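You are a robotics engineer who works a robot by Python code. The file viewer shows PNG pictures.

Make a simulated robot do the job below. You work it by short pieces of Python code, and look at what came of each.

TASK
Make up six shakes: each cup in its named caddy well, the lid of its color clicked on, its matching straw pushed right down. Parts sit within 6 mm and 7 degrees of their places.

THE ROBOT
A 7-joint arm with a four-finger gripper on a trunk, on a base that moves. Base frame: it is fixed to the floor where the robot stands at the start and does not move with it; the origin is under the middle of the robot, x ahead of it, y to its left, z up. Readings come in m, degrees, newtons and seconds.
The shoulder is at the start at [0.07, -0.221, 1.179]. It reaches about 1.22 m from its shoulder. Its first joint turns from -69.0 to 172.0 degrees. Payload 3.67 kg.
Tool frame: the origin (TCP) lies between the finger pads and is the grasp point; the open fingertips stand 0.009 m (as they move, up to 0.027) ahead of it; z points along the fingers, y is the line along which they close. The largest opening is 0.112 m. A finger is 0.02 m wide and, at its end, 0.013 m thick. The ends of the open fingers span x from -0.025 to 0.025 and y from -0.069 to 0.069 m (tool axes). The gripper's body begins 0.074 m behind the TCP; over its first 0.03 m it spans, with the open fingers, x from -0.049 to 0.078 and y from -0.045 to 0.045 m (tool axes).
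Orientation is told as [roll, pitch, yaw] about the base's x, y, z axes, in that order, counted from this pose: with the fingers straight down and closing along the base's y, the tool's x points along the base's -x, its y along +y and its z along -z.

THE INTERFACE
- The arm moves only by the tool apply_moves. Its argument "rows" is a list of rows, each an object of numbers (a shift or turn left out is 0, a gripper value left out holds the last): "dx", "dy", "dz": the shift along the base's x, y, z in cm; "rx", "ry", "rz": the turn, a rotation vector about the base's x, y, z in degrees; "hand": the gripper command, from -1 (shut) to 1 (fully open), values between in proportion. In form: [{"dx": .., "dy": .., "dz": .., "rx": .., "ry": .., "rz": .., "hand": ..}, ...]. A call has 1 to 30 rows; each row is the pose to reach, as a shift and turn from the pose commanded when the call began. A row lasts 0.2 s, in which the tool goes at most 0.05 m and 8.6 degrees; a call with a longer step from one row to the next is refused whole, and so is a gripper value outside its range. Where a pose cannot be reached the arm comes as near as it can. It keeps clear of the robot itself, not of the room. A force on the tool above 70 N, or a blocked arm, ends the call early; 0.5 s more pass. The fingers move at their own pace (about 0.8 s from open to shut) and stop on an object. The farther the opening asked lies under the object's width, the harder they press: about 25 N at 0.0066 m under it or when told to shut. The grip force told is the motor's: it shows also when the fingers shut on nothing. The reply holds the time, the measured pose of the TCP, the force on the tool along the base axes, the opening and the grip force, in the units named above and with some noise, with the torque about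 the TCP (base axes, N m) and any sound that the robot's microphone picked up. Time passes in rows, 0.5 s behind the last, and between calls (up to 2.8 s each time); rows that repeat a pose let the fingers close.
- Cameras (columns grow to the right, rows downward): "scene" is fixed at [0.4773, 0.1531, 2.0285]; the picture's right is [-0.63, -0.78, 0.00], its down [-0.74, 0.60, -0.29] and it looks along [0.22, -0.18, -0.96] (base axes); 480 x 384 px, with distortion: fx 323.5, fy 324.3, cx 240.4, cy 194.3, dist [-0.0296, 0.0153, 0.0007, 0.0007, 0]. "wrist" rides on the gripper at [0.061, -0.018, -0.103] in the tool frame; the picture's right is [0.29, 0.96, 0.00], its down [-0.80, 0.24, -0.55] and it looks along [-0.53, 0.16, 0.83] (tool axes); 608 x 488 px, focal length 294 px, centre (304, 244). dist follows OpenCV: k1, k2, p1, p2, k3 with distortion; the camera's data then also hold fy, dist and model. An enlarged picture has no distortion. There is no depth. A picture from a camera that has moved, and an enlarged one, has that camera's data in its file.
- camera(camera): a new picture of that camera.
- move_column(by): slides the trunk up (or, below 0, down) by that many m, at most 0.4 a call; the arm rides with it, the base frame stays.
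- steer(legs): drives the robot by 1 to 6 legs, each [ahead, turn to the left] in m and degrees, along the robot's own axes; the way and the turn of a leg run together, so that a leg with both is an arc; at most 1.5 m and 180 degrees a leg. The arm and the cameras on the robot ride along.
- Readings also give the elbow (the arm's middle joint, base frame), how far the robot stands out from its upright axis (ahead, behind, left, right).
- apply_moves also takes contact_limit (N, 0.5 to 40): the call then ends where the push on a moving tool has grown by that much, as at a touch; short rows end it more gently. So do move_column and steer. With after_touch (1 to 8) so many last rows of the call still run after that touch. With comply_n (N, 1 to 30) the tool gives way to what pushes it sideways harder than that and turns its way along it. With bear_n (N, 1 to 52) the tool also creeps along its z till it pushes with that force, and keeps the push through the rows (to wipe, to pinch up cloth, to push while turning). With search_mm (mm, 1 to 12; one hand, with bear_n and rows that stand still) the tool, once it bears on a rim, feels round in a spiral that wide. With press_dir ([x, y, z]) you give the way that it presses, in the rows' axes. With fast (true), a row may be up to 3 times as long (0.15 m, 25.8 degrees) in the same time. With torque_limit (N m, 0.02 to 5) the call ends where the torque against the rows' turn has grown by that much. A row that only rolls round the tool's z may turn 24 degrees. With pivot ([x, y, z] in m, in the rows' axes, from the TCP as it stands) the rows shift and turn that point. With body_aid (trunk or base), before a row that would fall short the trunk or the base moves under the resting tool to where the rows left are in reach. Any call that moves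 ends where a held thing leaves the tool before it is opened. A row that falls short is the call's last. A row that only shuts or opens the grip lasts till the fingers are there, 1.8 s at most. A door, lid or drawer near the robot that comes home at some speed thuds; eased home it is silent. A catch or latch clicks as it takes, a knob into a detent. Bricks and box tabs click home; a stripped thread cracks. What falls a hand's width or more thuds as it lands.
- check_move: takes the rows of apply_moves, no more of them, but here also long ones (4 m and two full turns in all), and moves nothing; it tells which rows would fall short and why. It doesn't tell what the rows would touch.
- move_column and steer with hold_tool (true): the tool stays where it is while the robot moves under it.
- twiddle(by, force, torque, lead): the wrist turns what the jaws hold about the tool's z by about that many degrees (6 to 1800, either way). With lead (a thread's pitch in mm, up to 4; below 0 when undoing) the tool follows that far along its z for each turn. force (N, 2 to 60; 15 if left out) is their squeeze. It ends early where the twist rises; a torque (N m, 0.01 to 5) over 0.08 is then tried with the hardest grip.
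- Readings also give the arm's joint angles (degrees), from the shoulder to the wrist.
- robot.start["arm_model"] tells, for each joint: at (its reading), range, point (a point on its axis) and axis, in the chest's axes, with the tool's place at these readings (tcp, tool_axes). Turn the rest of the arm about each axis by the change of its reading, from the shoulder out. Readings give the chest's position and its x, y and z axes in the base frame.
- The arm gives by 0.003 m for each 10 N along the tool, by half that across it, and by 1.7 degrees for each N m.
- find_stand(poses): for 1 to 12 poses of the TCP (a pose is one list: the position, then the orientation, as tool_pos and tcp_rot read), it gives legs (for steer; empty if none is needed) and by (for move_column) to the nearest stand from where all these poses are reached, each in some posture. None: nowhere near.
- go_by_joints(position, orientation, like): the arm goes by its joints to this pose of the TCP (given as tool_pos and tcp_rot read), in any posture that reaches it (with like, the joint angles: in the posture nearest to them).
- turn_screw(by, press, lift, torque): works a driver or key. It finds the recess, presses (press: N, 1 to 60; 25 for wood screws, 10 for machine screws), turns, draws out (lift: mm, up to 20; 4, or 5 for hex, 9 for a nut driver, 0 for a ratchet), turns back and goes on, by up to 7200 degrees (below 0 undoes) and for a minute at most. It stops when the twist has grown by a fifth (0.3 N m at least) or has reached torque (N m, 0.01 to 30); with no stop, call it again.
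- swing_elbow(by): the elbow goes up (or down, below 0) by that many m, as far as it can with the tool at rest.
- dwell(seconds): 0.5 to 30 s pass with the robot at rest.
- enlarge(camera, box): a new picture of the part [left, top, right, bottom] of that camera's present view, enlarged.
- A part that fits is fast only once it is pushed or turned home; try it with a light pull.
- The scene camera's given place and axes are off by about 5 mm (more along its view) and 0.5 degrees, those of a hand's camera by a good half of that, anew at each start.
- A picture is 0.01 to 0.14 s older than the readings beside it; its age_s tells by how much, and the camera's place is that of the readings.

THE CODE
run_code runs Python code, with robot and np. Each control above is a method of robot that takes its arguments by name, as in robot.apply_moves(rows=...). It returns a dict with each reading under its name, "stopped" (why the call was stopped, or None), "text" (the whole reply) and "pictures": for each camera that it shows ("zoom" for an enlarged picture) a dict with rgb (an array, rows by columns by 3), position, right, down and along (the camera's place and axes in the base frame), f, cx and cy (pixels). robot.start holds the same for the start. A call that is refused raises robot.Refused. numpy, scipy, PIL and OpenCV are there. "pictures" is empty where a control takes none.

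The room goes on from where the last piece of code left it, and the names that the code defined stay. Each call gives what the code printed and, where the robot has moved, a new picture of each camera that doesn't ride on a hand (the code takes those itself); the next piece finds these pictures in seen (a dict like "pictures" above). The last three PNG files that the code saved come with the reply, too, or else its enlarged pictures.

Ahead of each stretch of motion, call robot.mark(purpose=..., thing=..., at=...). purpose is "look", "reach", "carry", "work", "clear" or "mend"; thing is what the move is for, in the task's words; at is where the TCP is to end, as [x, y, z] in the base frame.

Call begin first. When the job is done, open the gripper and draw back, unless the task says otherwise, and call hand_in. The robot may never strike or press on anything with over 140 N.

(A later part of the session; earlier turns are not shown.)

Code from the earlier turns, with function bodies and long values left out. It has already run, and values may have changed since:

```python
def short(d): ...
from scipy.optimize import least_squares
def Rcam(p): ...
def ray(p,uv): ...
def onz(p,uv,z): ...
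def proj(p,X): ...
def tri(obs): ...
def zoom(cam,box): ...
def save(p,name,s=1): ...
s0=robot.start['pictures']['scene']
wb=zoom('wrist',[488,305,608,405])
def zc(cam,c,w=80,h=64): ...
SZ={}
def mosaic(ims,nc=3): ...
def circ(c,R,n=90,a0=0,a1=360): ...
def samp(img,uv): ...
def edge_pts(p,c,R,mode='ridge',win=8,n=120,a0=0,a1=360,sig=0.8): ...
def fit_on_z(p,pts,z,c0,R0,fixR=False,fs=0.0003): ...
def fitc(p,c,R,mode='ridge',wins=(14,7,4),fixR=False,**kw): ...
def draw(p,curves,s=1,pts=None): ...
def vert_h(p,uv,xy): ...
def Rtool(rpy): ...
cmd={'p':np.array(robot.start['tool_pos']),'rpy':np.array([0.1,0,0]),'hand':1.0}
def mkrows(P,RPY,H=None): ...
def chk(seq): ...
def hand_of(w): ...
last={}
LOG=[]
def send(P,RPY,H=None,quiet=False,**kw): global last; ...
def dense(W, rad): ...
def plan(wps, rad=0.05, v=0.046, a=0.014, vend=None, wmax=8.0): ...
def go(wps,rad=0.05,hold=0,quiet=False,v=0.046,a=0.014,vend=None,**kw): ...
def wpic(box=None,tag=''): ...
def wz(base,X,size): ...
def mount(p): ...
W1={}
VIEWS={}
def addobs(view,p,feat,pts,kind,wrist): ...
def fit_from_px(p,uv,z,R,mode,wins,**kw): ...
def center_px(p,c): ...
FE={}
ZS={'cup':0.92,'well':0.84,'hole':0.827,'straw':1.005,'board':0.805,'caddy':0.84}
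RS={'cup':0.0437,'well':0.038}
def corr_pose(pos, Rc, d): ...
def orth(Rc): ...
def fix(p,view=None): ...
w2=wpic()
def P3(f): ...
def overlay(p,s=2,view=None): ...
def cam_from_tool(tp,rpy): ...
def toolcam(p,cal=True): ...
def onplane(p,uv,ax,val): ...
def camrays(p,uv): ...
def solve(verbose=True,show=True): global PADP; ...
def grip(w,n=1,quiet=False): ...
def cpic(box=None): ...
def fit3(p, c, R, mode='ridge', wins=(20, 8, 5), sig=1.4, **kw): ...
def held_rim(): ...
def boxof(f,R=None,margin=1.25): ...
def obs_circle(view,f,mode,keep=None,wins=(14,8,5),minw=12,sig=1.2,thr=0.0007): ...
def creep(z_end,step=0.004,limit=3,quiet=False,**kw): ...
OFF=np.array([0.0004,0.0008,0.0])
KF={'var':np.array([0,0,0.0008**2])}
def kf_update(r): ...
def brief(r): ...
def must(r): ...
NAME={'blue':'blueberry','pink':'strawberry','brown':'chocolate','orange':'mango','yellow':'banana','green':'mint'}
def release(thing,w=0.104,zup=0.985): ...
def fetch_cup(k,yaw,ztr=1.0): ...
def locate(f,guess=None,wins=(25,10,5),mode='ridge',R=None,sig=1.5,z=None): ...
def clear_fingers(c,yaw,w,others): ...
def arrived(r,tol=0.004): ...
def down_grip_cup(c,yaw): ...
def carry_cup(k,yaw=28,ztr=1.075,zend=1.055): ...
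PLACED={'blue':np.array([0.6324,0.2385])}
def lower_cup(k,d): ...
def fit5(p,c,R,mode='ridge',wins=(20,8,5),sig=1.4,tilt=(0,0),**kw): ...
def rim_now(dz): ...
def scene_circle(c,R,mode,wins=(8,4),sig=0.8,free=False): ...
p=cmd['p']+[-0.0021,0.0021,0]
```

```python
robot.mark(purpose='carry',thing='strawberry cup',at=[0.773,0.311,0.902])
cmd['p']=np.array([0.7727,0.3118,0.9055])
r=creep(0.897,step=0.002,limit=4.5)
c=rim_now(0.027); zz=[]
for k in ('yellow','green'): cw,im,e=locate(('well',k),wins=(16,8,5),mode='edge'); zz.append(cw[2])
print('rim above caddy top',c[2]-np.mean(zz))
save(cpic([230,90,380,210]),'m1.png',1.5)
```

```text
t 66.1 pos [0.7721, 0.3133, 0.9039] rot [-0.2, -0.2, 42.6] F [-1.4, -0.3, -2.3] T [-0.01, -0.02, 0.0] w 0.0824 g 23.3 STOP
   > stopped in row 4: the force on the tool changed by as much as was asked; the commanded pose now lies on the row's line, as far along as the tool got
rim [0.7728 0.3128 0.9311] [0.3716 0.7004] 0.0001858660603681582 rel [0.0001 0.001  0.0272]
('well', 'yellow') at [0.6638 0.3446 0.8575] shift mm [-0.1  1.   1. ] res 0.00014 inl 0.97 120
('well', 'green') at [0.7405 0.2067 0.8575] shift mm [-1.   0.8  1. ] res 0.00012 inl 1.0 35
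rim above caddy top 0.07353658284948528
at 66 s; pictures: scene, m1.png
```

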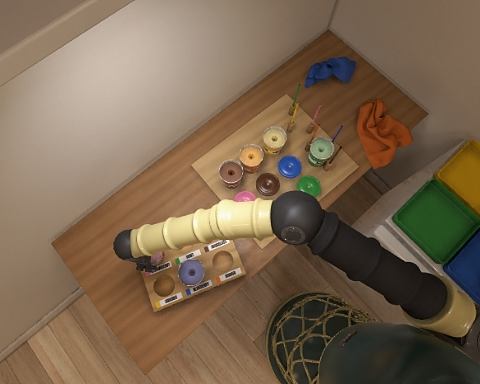

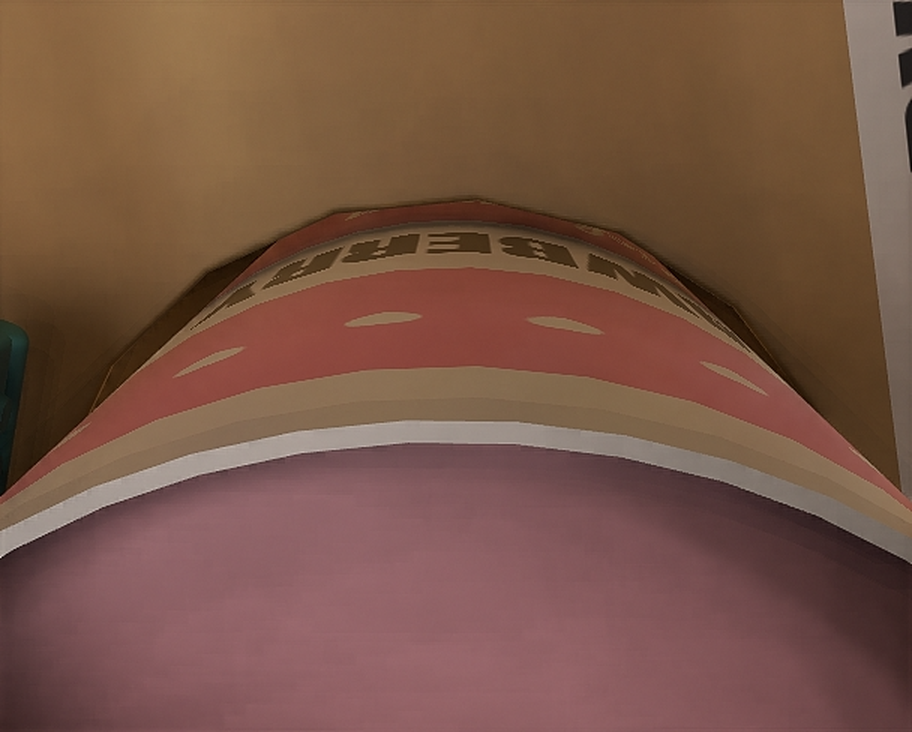

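```python
PLACED['pink']=FE['well','pink'].copy()
cmd['p']=np.array([0.7727,0.3115,0.9035]); cmd['rpy']=np.array([0,-0.1,42.5])
KF['var']=np.array([0.0008,0.0008,0.0007])**2; KF['rv']=np.array([0.2,0.2,0.2])**2
def kf_update(r):
    S=0.0009**2; K=KF['var']/(KF['var']+S); cmd['p']=cmd['p']+K*(np.array(r['tool_pos'])-OFF-cmd['p']); KF['var']=KF['var']*(1-K)
    S=0.2**2; K=KF['rv']/(KF['rv']+S); cmd['rpy']=cmd['rpy']+K*(np.array(r['tcp_rot'])-cmd['rpy']); KF['rv']=KF['rv']*(1-K)
def over(thing,xy,yaw,zend,zfin,w,ztr=1.0,purpose='reach'):
    p=cmd['p'].copy()
    robot.mark(purpose=purpose,thing=thing,at=[float(xy[0]),float(xy[1]),zfin])
    return arrived(go([([p[0],p[1],ztr],cmd['rpy'][2],None),([xy[0],xy[1],ztr],yaw,w),([xy[0],xy[1],zend],yaw,w)],rad=[(0.04,0.06),(0.06,0.025)],v=0.044,a=0.012))
release('strawberry cup')
r=over('chocolate cup',FE['cup','brown'],62,0.975,0.916,0.104); print(r['elbow'])
cc,im,e=locate(('cup','brown')); locate(('cup','orange'))
save(overlay(cpic()),'w5.png')
print(scene_circle(np.r_[PLACED['pink'],0.929],RS['cup'],'ridge',free=True)[:2])
```

```text
t 66.6 pos [0.772, 0.3135, 0.903] rot [-0.2, -0.3, 42.6] F [-0.1, 0.5, 0.5] T [0.0, -0.02, 0.02] w 0.104 g 0.0 
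   > mean force: [-0.38, -0.14, -0.66]
t 70.7 pos [0.8269, -0.0837, 0.9744] rot [-0.2, 0.1, 62.2] F [-0.2, -0.7, -0.3] T [0.0, 0.01, -0.04] w 0.104 g 0.0 
[0.5063, -0.3541, 1.4302]
('cup', 'brown') at [ 0.8271 -0.0855  0.9238] shift mm [-0.7 -0.2 -0.8] res 6e-05 inl 1.0 120
('cup', 'orange') at [ 0.8299 -0.1835  0.924 ] shift mm [-0.9 -0.5 -0.5] res 1e-05 inl 1.0 49
(array([0.7736, 0.3123, 0.9274]), np.float64(0.00011539906348909112))
at 71 s; pictures: scene, w5.png
```

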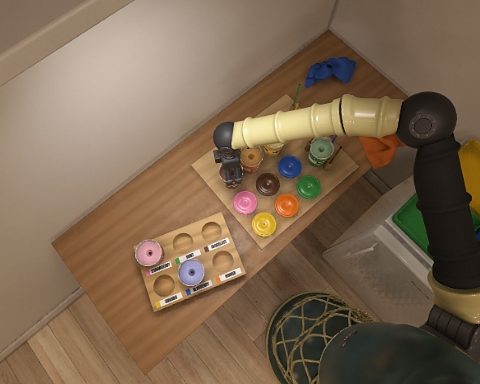

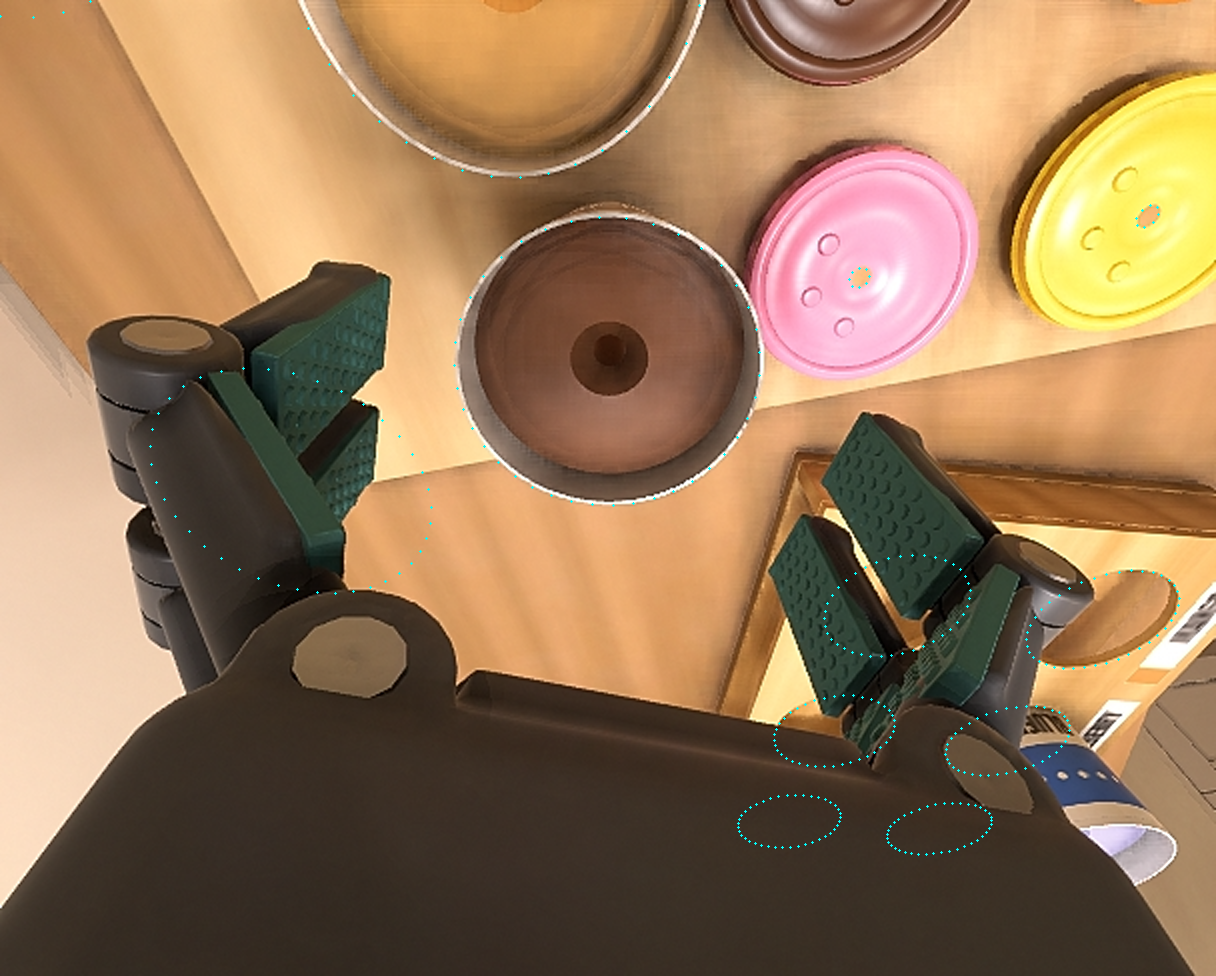

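```python
d=down_grip_cup(cc,62)
d=carry_cup('brown',zend=1.055)
save(overlay(cpic()),'w5.png')
```

```text
t 72.3 pos [0.8281, -0.0833, 0.915] rot [-0.2, 0.0, 62.2] F [-0.2, 1.1, -0.5] T [0.0, -0.03, -0.01] w 0.104 g 0.1 
t 72.8 pos [0.8271, -0.0843, 0.9142] rot [-0.1, 0.0, 62.2] F [-1.2, 0.7, -0.1] T [0.0, -0.01, -0.02] w 0.0841 g 9.2 
   > mean force: [-0.03, -0.06, 0.64]
rim - tcp (mm) [0.16 0.65 8.25] tool frame [-0.65  0.15 -8.25] res 9e-05
t 76.2 pos [0.7099, 0.1016, 1.0547] rot [0.2, 0.0, 28.1] F [0.4, 0.2, -3.5] T [0.01, -0.01, 0.03] w 0.0841 g 12.3 
rim - tcp (mm) [0.44 0.51 8.35] tool frame [-0.63  0.25 -8.35] res 0.0001
at 76 s; pictures: scene, w5.png
```

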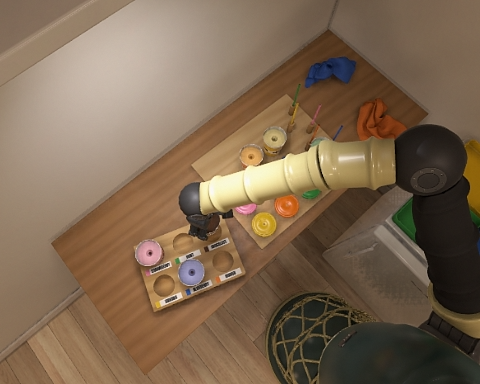

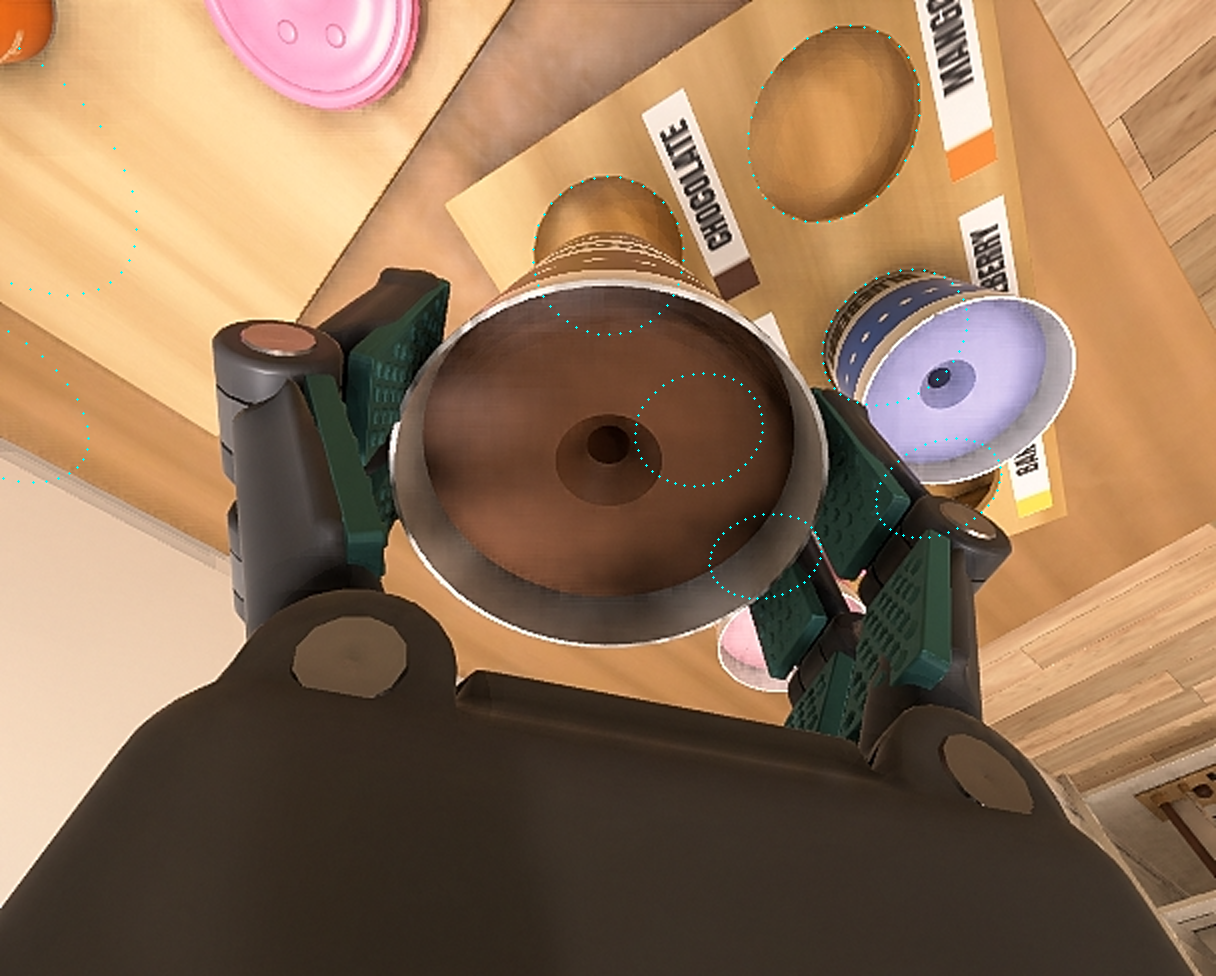

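```python
def well_here(k):
    f=('well',k); p0=cpic(boxof(f)); p=fix(p0); c=P3(f); R=RS['well']; base=fix(cpic())
    for w in (14,8,5):
        pts,ww=edge_pts(p,c,R,'edge',w,sig=1.2); ok=(ww>12)&(proj(base,onz(p,pts,c[2]))[:,1]<127)
        pts=pts[ok]; c,R,e=fit_on_z(p,pts,c[2],c,R,True,fs=0.001 if w>8 else 0.0003)
    print('well',k,'shift',((c-P3(f))*1000).round(2),np.median(e).round(5),len(pts)); assert np.linalg.norm(c-P3(f))<0.004 and np.median(e)<0.0003
    return c[:2]
def lower_cup(k,d):
    w=well_here(k)-d[:2]; yaw=28; zc_=0.9294-d[2]
    r=arrived(go([([w[0],w[1],1.0],yaw,None),([w[0],w[1],zc_+0.008],yaw,None)],rad=0.03,v=0.03,a=0.009,vend=0.005,hold=1))
    assert r['wrist_force'][2]<-1,r['wrist_force']
    r=creep(zc_-0.007,step=0.003,limit=4.0)
    KF['var'][2]=0.0008**2; PLACED[k]=FE['well',k].copy()
    print('height over floor (mm)',round((r['tool_pos'][2]-zc_)*1000,1))
    return r['tool_pos'][2]-zc_
locate(('well','orange'),wins=(12,8,5),mode='edge')
h=lower_cup('brown',d)
save(overlay(cpic()),'w5.png')
```

```text
('well', 'orange') at [0.6005 0.1336 0.8563] shift mm [-0.4  0.  -0.2] res 0.00011 inl 1.0 120
well brown shift [-0.31 -0.09  0.  ] 0.00013 56
t 78.4 pos [0.7091, 0.101, 0.9292] rot [0.2, 0.0, 28.2] F [0.1, 0.0, -3.5] T [0.04, -0.04, -0.02] w 0.0841 g 12.4 
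t 79.9 pos [0.7093, 0.1023, 0.9217] rot [0.2, 0.0, 28.2] F [-0.4, -0.3, -1.7] T [0.01, 0.04, 0.0] w 0.0841 g 11.3 STOP
   > stopped in row 5: the force on the tool changed by as much as was asked; the commanded pose now lies on the row's line, as far along as the tool got
height over floor (mm) 0.6
at 80 s; pictures: scene, w5.png
```

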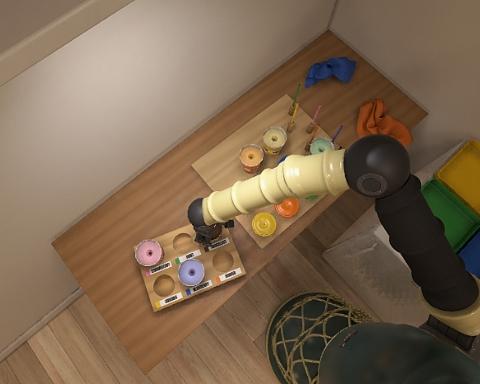

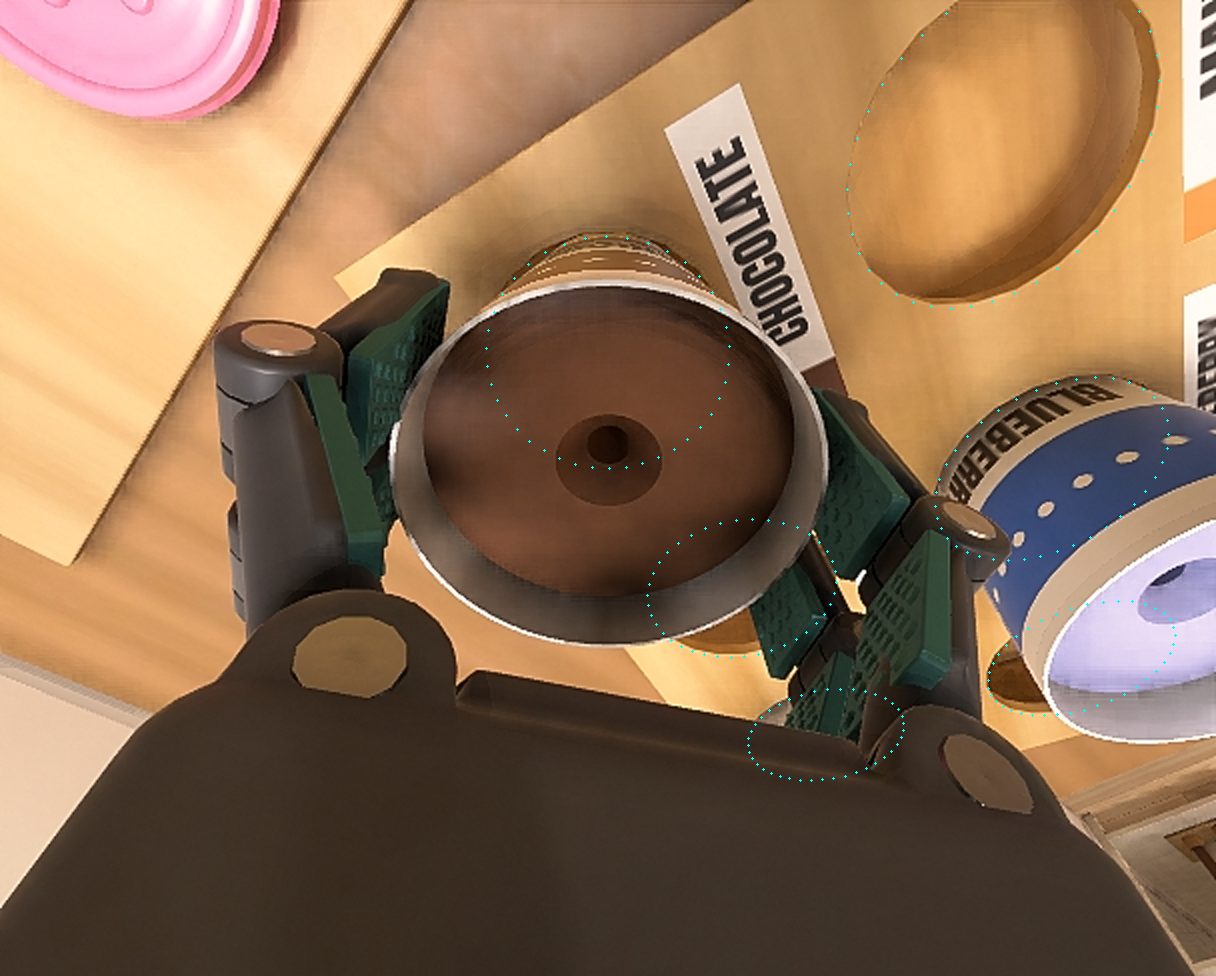

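```python
def do_cup(k,yaw,ztr=1.0):
    r=over(NAME[k]+' cup',FE['cup',k],yaw,0.975,0.916,0.104,ztr=ztr)
    cc,im,e=locate(('cup',k))
    if not(np.linalg.norm(cc-P3(('cup',k)))<0.004 and e<0.0002):
        save(overlay(cpic()),'w5.png'); raise RuntimeError('cup not where expected')
    d=down_grip_cup(cc,yaw)
    d=carry_cup(k)
    h=lower_cup(k,d)
    save(overlay(cpic()),'w5.png'); return h
release('chocolate cup')
h=do_cup('orange',52)
```

```text
t 80.5 pos [0.7105, 0.0999, 0.9224] rot [0.2, 0.0, 28.2] F [-0.8, -0.3, 0.1] T [0.02, -0.01, 0.01] w 0.1035 g 0.0 
   > mean force: [-0.2, 0.21, -0.29]
t 83.3 pos [0.8304, -0.1823, 0.9725] rot [0.2, 0.0, 51.9] F [-0.1, 0.0, 0.3] T [0.01, -0.01, -0.03] w 0.1035 g 0.0 
('cup', 'orange') at [ 0.8306 -0.1826  0.9242] shift mm [-0.2  0.4 -0.4] res 7e-05 inl 1.0 120
t 85.0 pos [0.8312, -0.1815, 0.9161] rot [0.2, 0.0, 51.9] F [1.3, -0.9, 0.0] T [0.01, 0.0, 0.01] w 0.1035 g 0.0 
t 86.0 pos [0.8296, -0.1814, 0.9166] rot [0.3, 0.0, 51.9] F [-0.6, 1.1, 0.8] T [-0.02, -0.03, 0.04] w 0.0855 g 14.8 
   > mean force: [-0.19, 0.06, 0.03]
rim - tcp (mm) [-0.08  0.32  7.2 ] tool frame [-0.21  0.27 -7.2 ] res 8e-05
t 90.0 pos [0.6008, 0.1331, 1.0546] rot [0.1, 0.2, 28.1] F [-0.5, 0.9, -3.4] T [0.0, 0.01, 0.01] w 0.0855 g 13.9 
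rim - tcp (mm) [0.13 0.26 7.22] tool frame [-0.24  0.17 -7.22] res 0.0001
well orange shift [-0.34  0.24  0.  ] 0.00013 51
t 92.1 pos [0.6015, 0.1362, 0.9321] rot [0.1, 0.2, 28.2] F [0.2, 1.3, -3.5] T [0.03, -0.02, 0.02] w 0.0855 g 14.7 
t 93.6 pos [0.6015, 0.1343, 0.9238] rot [0.1, 0.2, 28.2] F [0.4, -0.2, -2.4] T [0.02, -0.02, -0.02] w 0.0855 g 14.0 STOP
   > stopped in row 5: the force on the tool changed by as much as was asked; the commanded pose now lies on the row's line, as far along as the tool got
height over floor (mm) 1.6
at 94 s; pictures: scene, w5.png
```

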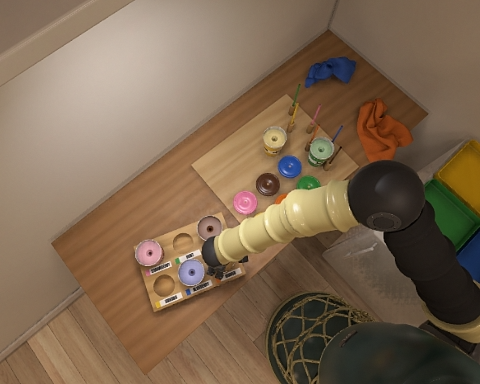

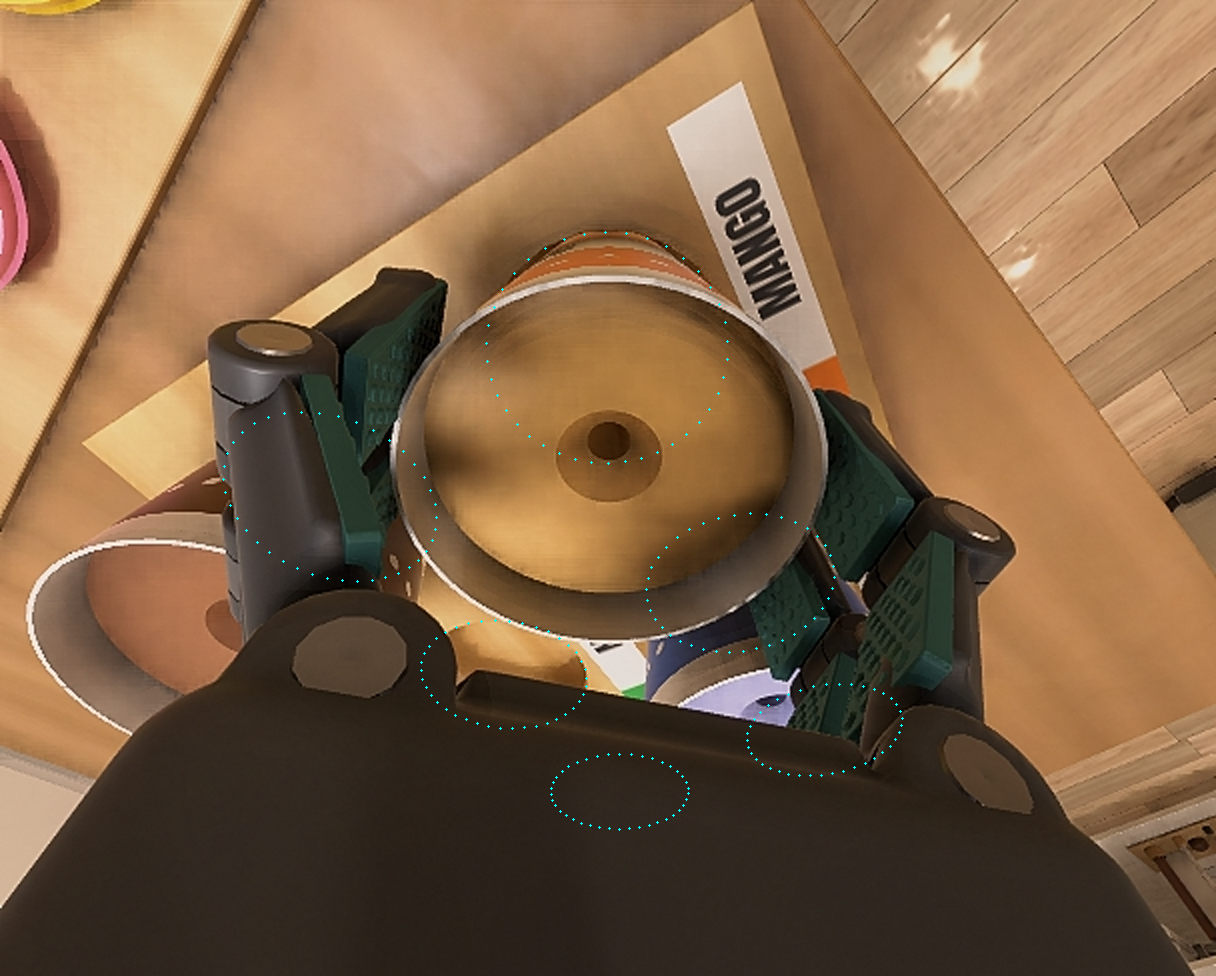

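```python
print('knuckle',onplane(toolcam(w2),np.array([(112,338),(25,350),(1082,583),(1130,615)])/2,0,0.025))
release('mango cup')
h=do_cup('yellow',30)
for k in ('brown','orange'): print(k,scene_circle(np.r_[PLACED[k],0.929],RS['cup'],'ridge',free=True)[:2])
```

```text
knuckle [[ 0.025  -0.0701 -0.0374]
 [ 0.025  -0.0742 -0.0446]
 [ 0.025   0.0706 -0.0376]
 [ 0.025   0.0746 -0.0434]]
t 94.2 pos [0.6012, 0.1349, 0.9222] rot [0.0, 0.1, 27.7] F [0.2, 0.0, -0.4] T [0.01, -0.02, -0.02] w 0.1039 g 0.1 
   > mean force: [0.33, 0.03, -0.54]
t 98.0 pos [0.8314, -0.2978, 0.9746] rot [0.2, 0.0, 29.7] F [0.0, 0.0, 0.3] T [-0.01, 0.01, -0.01] w 0.1036 g 0.0 
('cup', 'yellow') at [ 0.8317 -0.2975  0.9243] shift mm [-0.5  0.6 -0.3] res 6e-05 inl 0.97 120
t 99.6 pos [0.8329, -0.2959, 0.9163] rot [0.1, -0.1, 29.7] F [0.6, -0.8, -0.2] T [0.0, -0.02, -0.02] w 0.1036 g 0.0 
t 100.4 pos [0.8321, -0.2969, 0.9143] rot [0.2, 0.0, 29.7] F [-1.4, 1.3, -0.4] T [0.03, 0.05, -0.01] w 0.0837 g 9.5 
   > mean force: [0.22, -0.2, 0.21]
rim - tcp (mm) [0.31 0.33 8.64] tool frame [-0.43  0.13 -8.64] res 0.0001
t 106.4 pos [0.665, 0.3449, 1.0546] rot [0.3, 0.1, 28.0] F [1.1, 0.6, -3.5] T [0.04, 0.02, 0.0] w 0.0837 g 10.2 
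rim - tcp (mm) [-0.21 -0.07  9.14] tool frame [ 0.22  0.04 -9.14] res 0.0001
well yellow shift [-0.12  0.56  0.  ] 0.00012 56
t 108.7 pos [0.6649, 0.3451, 0.9284] rot [0.2, 0.2, 28.0] F [0.0, 0.3, -4.2] T [0.01, -0.01, 0.02] w 0.0837 g 9.3 
t 110.1 pos [0.6643, 0.3454, 0.9203] rot [0.3, 0.1, 28.0] F [0.9, 0.5, -2.3] T [0.05, 0.03, -0.01] w 0.0837 g 9.6 STOP
   > stopped in row 4: the force on the tool changed by as much as was asked; the commanded pose now lies on the row's line, as far along as the tool got
height over floor (mm) 0.0
brown (array([0.7103, 0.1013, 0.9288]), np.float64(0.00015066627424210194))
orange (array([0.6011, 0.1338, 0.9277]), np.float64(0.00017013911891852057))
at 110 s; pictures: scene, w5.png
```

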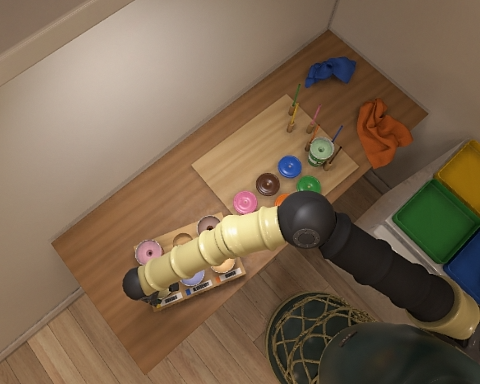

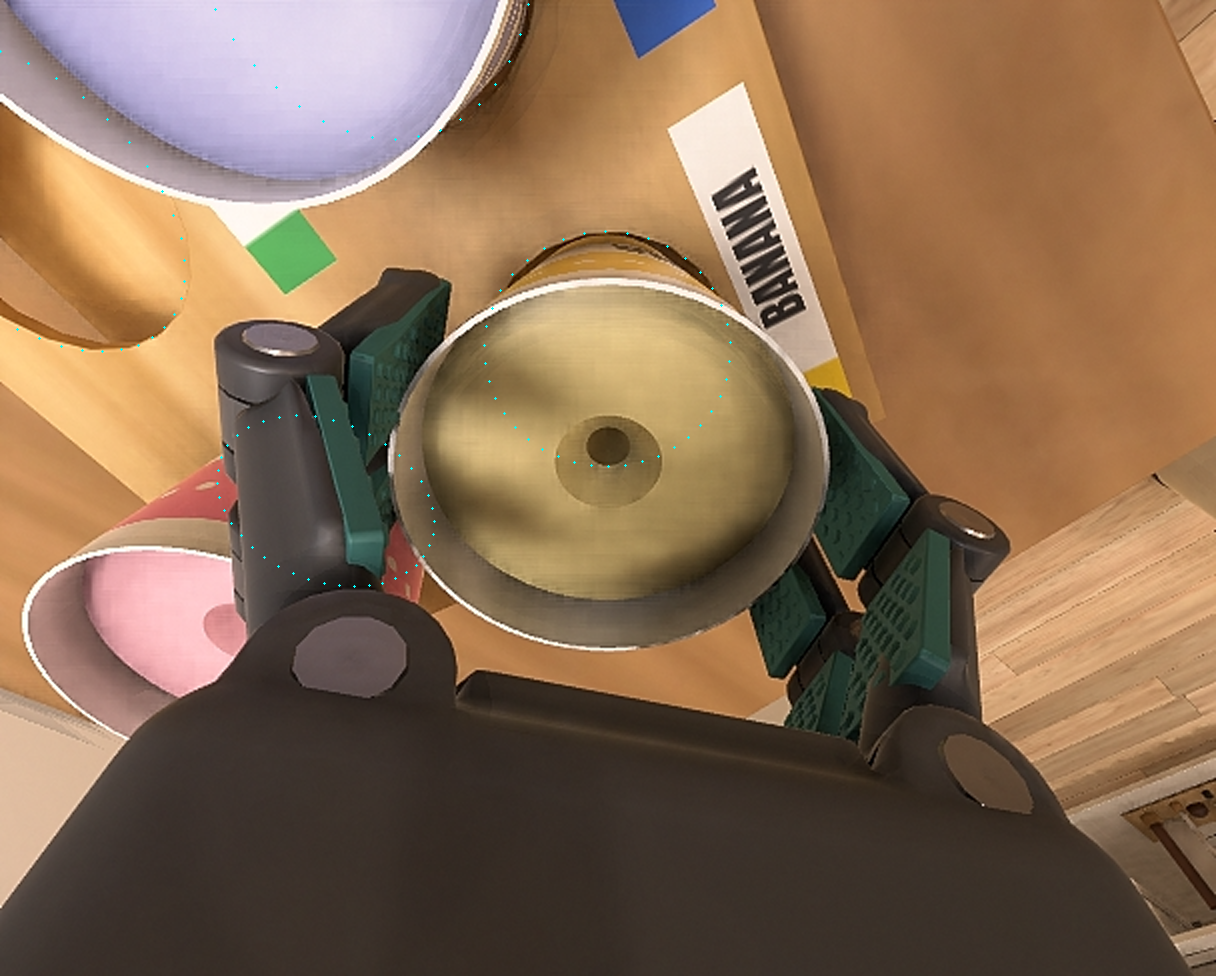

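```python
def viewcam(p,view):
    q=dict(p); P,Rc=VIEWS[view][:2]; q['position']=P; q['right'],q['down'],q['along']=Rc; q['wrist']=True; return fix(q,view)
def fit_zR(q,pts,xy,z0=0.825):
    f=lambda v:np.linalg.norm(onz(q,pts,v[0])[:,:2]-xy,axis=1)-v[1]
    r=least_squares(f,[z0,0.046],loss='cauchy',f_scale=0.0003,x_scale=0.001); return r.x,np.abs(f(r.x)).max()
q=viewcam(wb,'w0'); xy=onz(q,(716/1.5,271/1.5),ZS['hole'])[:2]
print('top outer',fit_zR(q,np.array([(518,315),(560,367),(650,385),(760,363),(860,310),(800,152),(700,175),(600,222),(540,272)])/1.5,xy))
print('flange',fit_zR(q,np.array([(492,305),(520,255),(600,180),(700,138),(790,123),(860,132)])/1.5,xy))
q=viewcam(W1['lid','yellow'],'w1'); xy=FE['hole','yellow']
im=draw(q,[circ([*xy,z],R,60) for z,R in ((0.826,.046),(0.816,.0475))],2)
save(W1['lid','yellow'],'m1.png',2)
# fingertip depth at the present opening
save(cpic([170,120,290,216]),'m2.png',1.5)
print(last['width'])
```

```text
top outer (array([0.8311, 0.0455]), np.float64(0.0020218922619755636))
flange (array([0.8242, 0.0476]), np.float64(0.0028928760366537173))
0.0837
at 110 s; pictures: m1.png, m2.png
```

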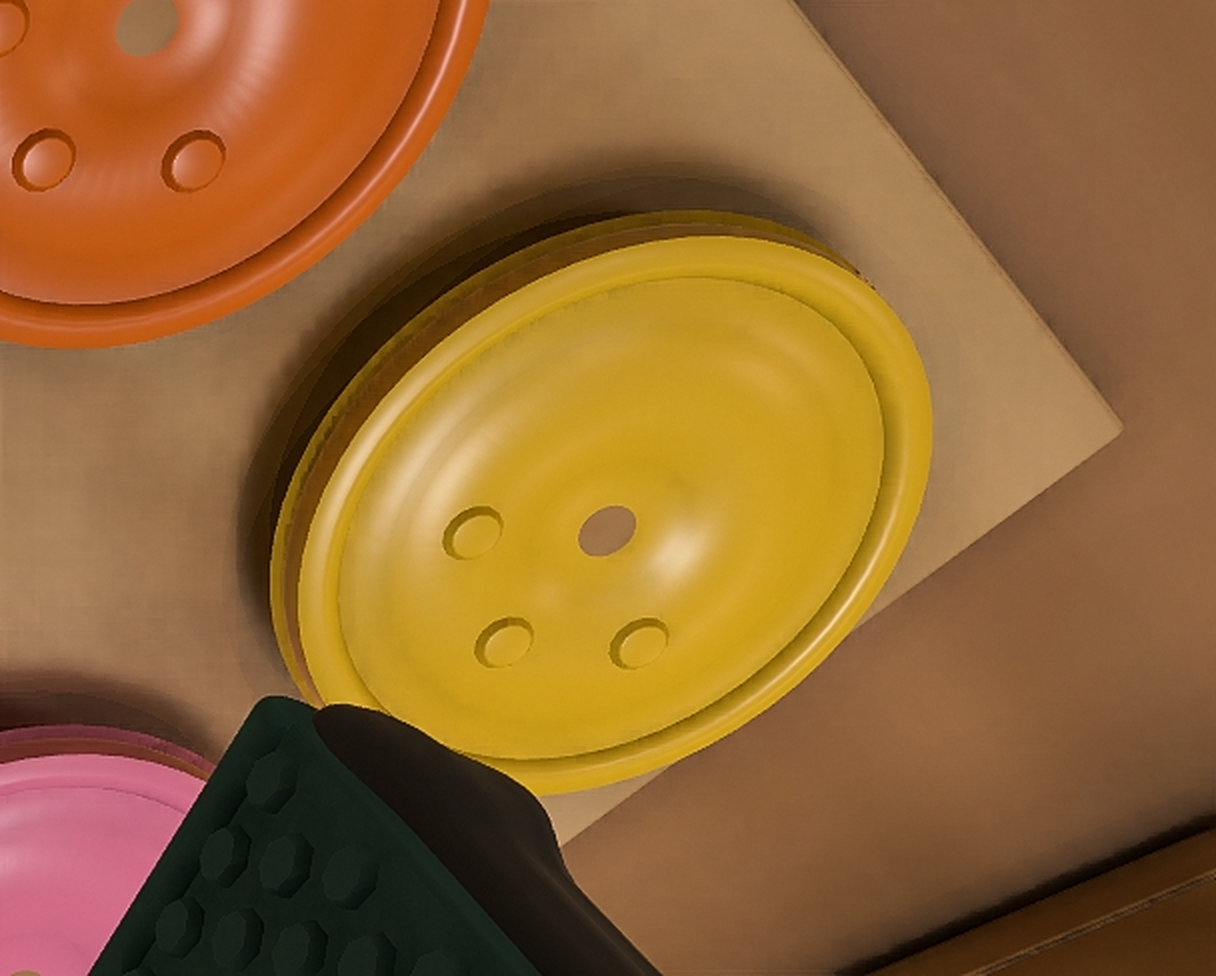

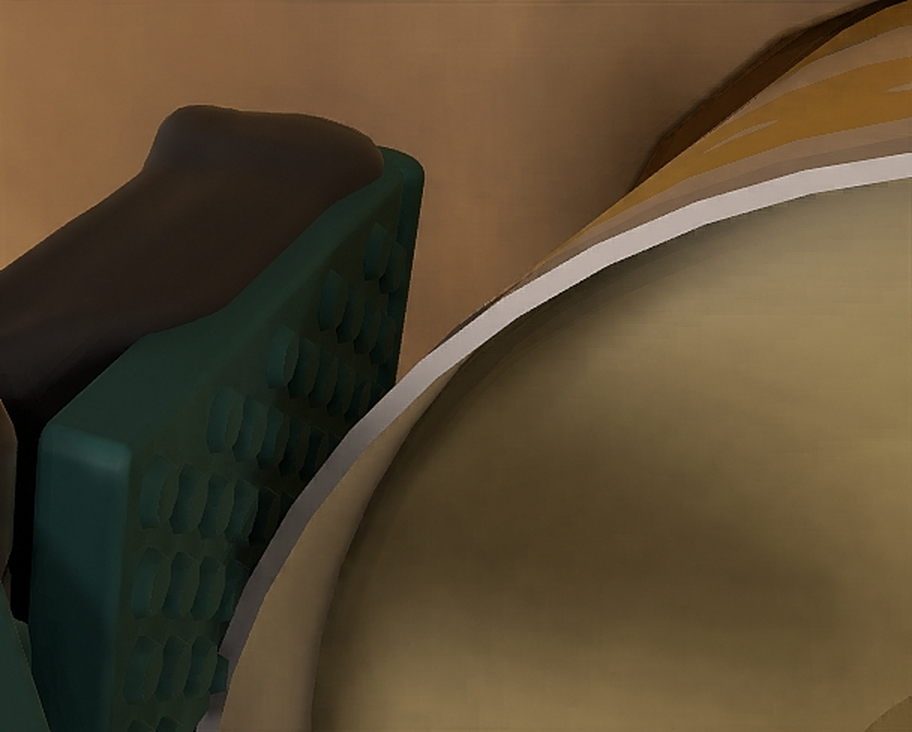

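```python
pz=cpic([170,120,290,216]); print(onplane(toolcam(pz),np.array([(424,163),(135,445)])/1.5,0,0.025))
for k in NAME:
    oth=[(FE['hole',j],.048) for j in NAME if j!=k]+[(FE['cup','green'],.044)]
    print(k,[(y,float(clear_fingers(FE['hole',k],y,0.110,oth).min().round(3))) for y in (0,15,30,45,60,90)])
release('banana cup')
r=over('pink lid',FE['hole','pink'],45,0.895,0.832,0.110,ztr=0.99)
save(overlay(cpic()),'w5.png')
```

```text
[[ 0.025  -0.0416  0.0195]
 [ 0.025  -0.0431 -0.0238]]
blue [(0, -0.003), (15, -0.005), (30, -0.003), (45, 0.006), (60, -0.007), (90, -0.006)]
pink [(0, -0.001), (15, -0.005), (30, -0.003), (45, 0.006), (60, -0.007), (90, -0.006)]
brown [(0, -0.001), (15, -0.005), (30, -0.003), (45, 0.006), (60, -0.007), (90, -0.006)]
orange [(0, -0.001), (15, -0.005), (30, -0.003), (45, 0.006), (60, -0.007), (90, -0.006)]
yellow [(0, -0.001), (15, -0.005), (30, -0.003), (45, 0.006), (60, -0.007), (90, -0.006)]
green [(0, -0.001), (15, -0.004), (30, -0.003), (45, 0.006), (60, -0.007), (90, -0.006)]
t 110.7 pos [0.664, 0.3449, 0.922] rot [0.3, 0.1, 28.0] F [1.4, -0.2, 0.2] T [-0.01, 0.02, 0.02] w 0.1046 g 0.1 
   > mean force: [0.69, 0.41, -0.81]
t 115.3 pos [0.7249, -0.0677, 0.8963] rot [0.3, -0.1, 44.8] F [-0.6, 0.4, -0.3] T [0.0, 0.01, -0.01] w 0.1086 g 0.1
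at 115 s; pictures: scene, w5.png
```

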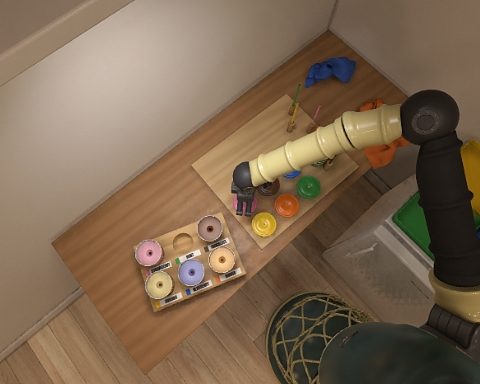

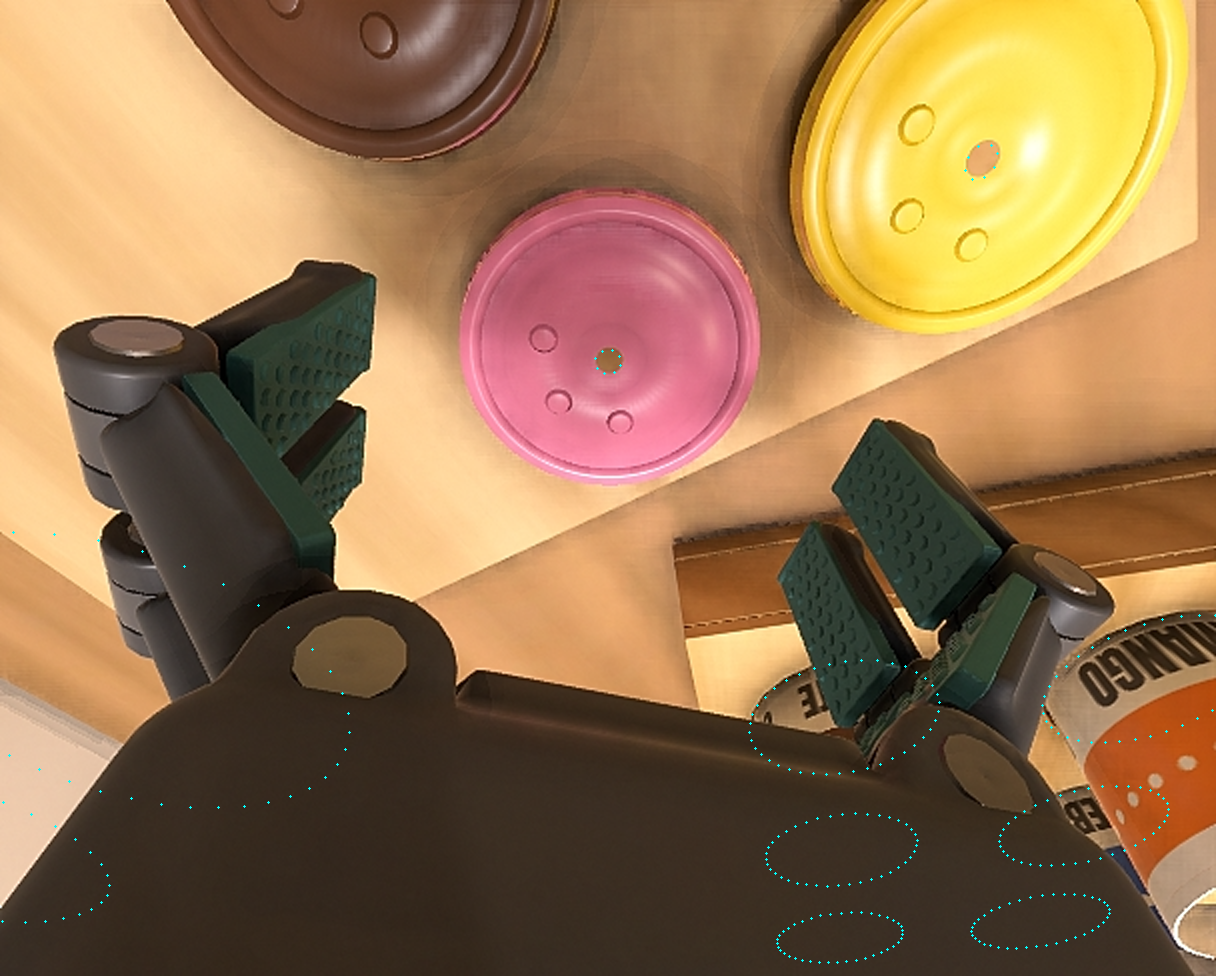

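```python
def hole_at(g,size=102,R=0.0042,wins=(22,8,4)):
    q=fix(cpic()); u=proj(q,g)[0]; h=size*488/608
    l=float(np.clip(u[0]-size/2,0,608-size)); t=float(np.clip(u[1]-h/2,0,488-h))
    p=fix(cpic([l,t,l+size,t+h])); c,Rr,pts,e=fitc(p,np.array(g,float),R,'edge',wins,n=60,sig=1.2)
    print('hole',c,'shift',((c-g)*1000).round(2),'R',round(Rr,5),'res',np.median(e).round(5)); return c,Rr,np.median(e),p
c,Rr,e,ph=hole_at(P3(('hole','pink')))
pl=fix(cpic([210,80,400+30,80+220*488/608]))
# radial profile of the lid, on the plane of its top
rr=np.arange(0.002,0.052,0.00025)
for a in (28+90,28+180+17,28+17):
    u=proj(pl,c+np.outer(rr,[np.cos(np.radians(a)),np.sin(np.radians(a)),0])); V=samp(pl['rgb'].astype(float),u-.5); g=np.linalg.norm(np.diff(V,axis=0),axis=1)
    print(a,[(float(round(rr[i]+.000125,4)),int(g[i])) for i in range(1,len(g)-1) if g[i]>9 and g[i]>=g[i-1] and g[i]>=g[i+1]])
save(pl,'m1.png',2)
assert np.linalg.norm(c-P3(('hole','pink')))<0.003
r=arrived(go([([c[0],c[1],0.832],45,None)],v=0.022,a=0.007))
assert abs(r['wrist_force'][2])<3
r=must(grip(0.086))
save(cpic(),'w5.png',2)
```

```text
hole [ 0.724  -0.07    0.8301] shift [-0.58 -0.33  0.  ] R 0.00417 res 0.0
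118 [(0.0041, 39), (0.0391, 38), (0.0401, 9), (0.0419, 19), (0.0426, 14), (0.0459, 37)]
225 [(0.0041, 37), (0.0391, 19), (0.0399, 11), (0.0424, 10), (0.0456, 10), (0.0464, 68), (0.0476, 42)]
45 [(0.0041, 29), (0.0391, 62), (0.0396, 14), (0.0404, 9), (0.0411, 9), (0.0421, 46), (0.0429, 39), (0.0461, 20)]
t 117.0 pos [0.7239, -0.0692, 0.8326] rot [0.3, 0.0, 44.8] F [0.0, -0.1, 0.1] T [0.01, 0.03, 0.02] w 0.1086 g 0.1 
t 117.6 pos [0.7241, -0.0695, 0.8322] rot [0.3, -0.1, 44.8] F [-0.1, -0.6, 1.3] T [0.01, 0.0, 0.02] w 0.094 g 16.5 
   > mean force: [0.02, -0.08, 0.29]
at 118 s; pictures: scene, m1.png, w5.png
```

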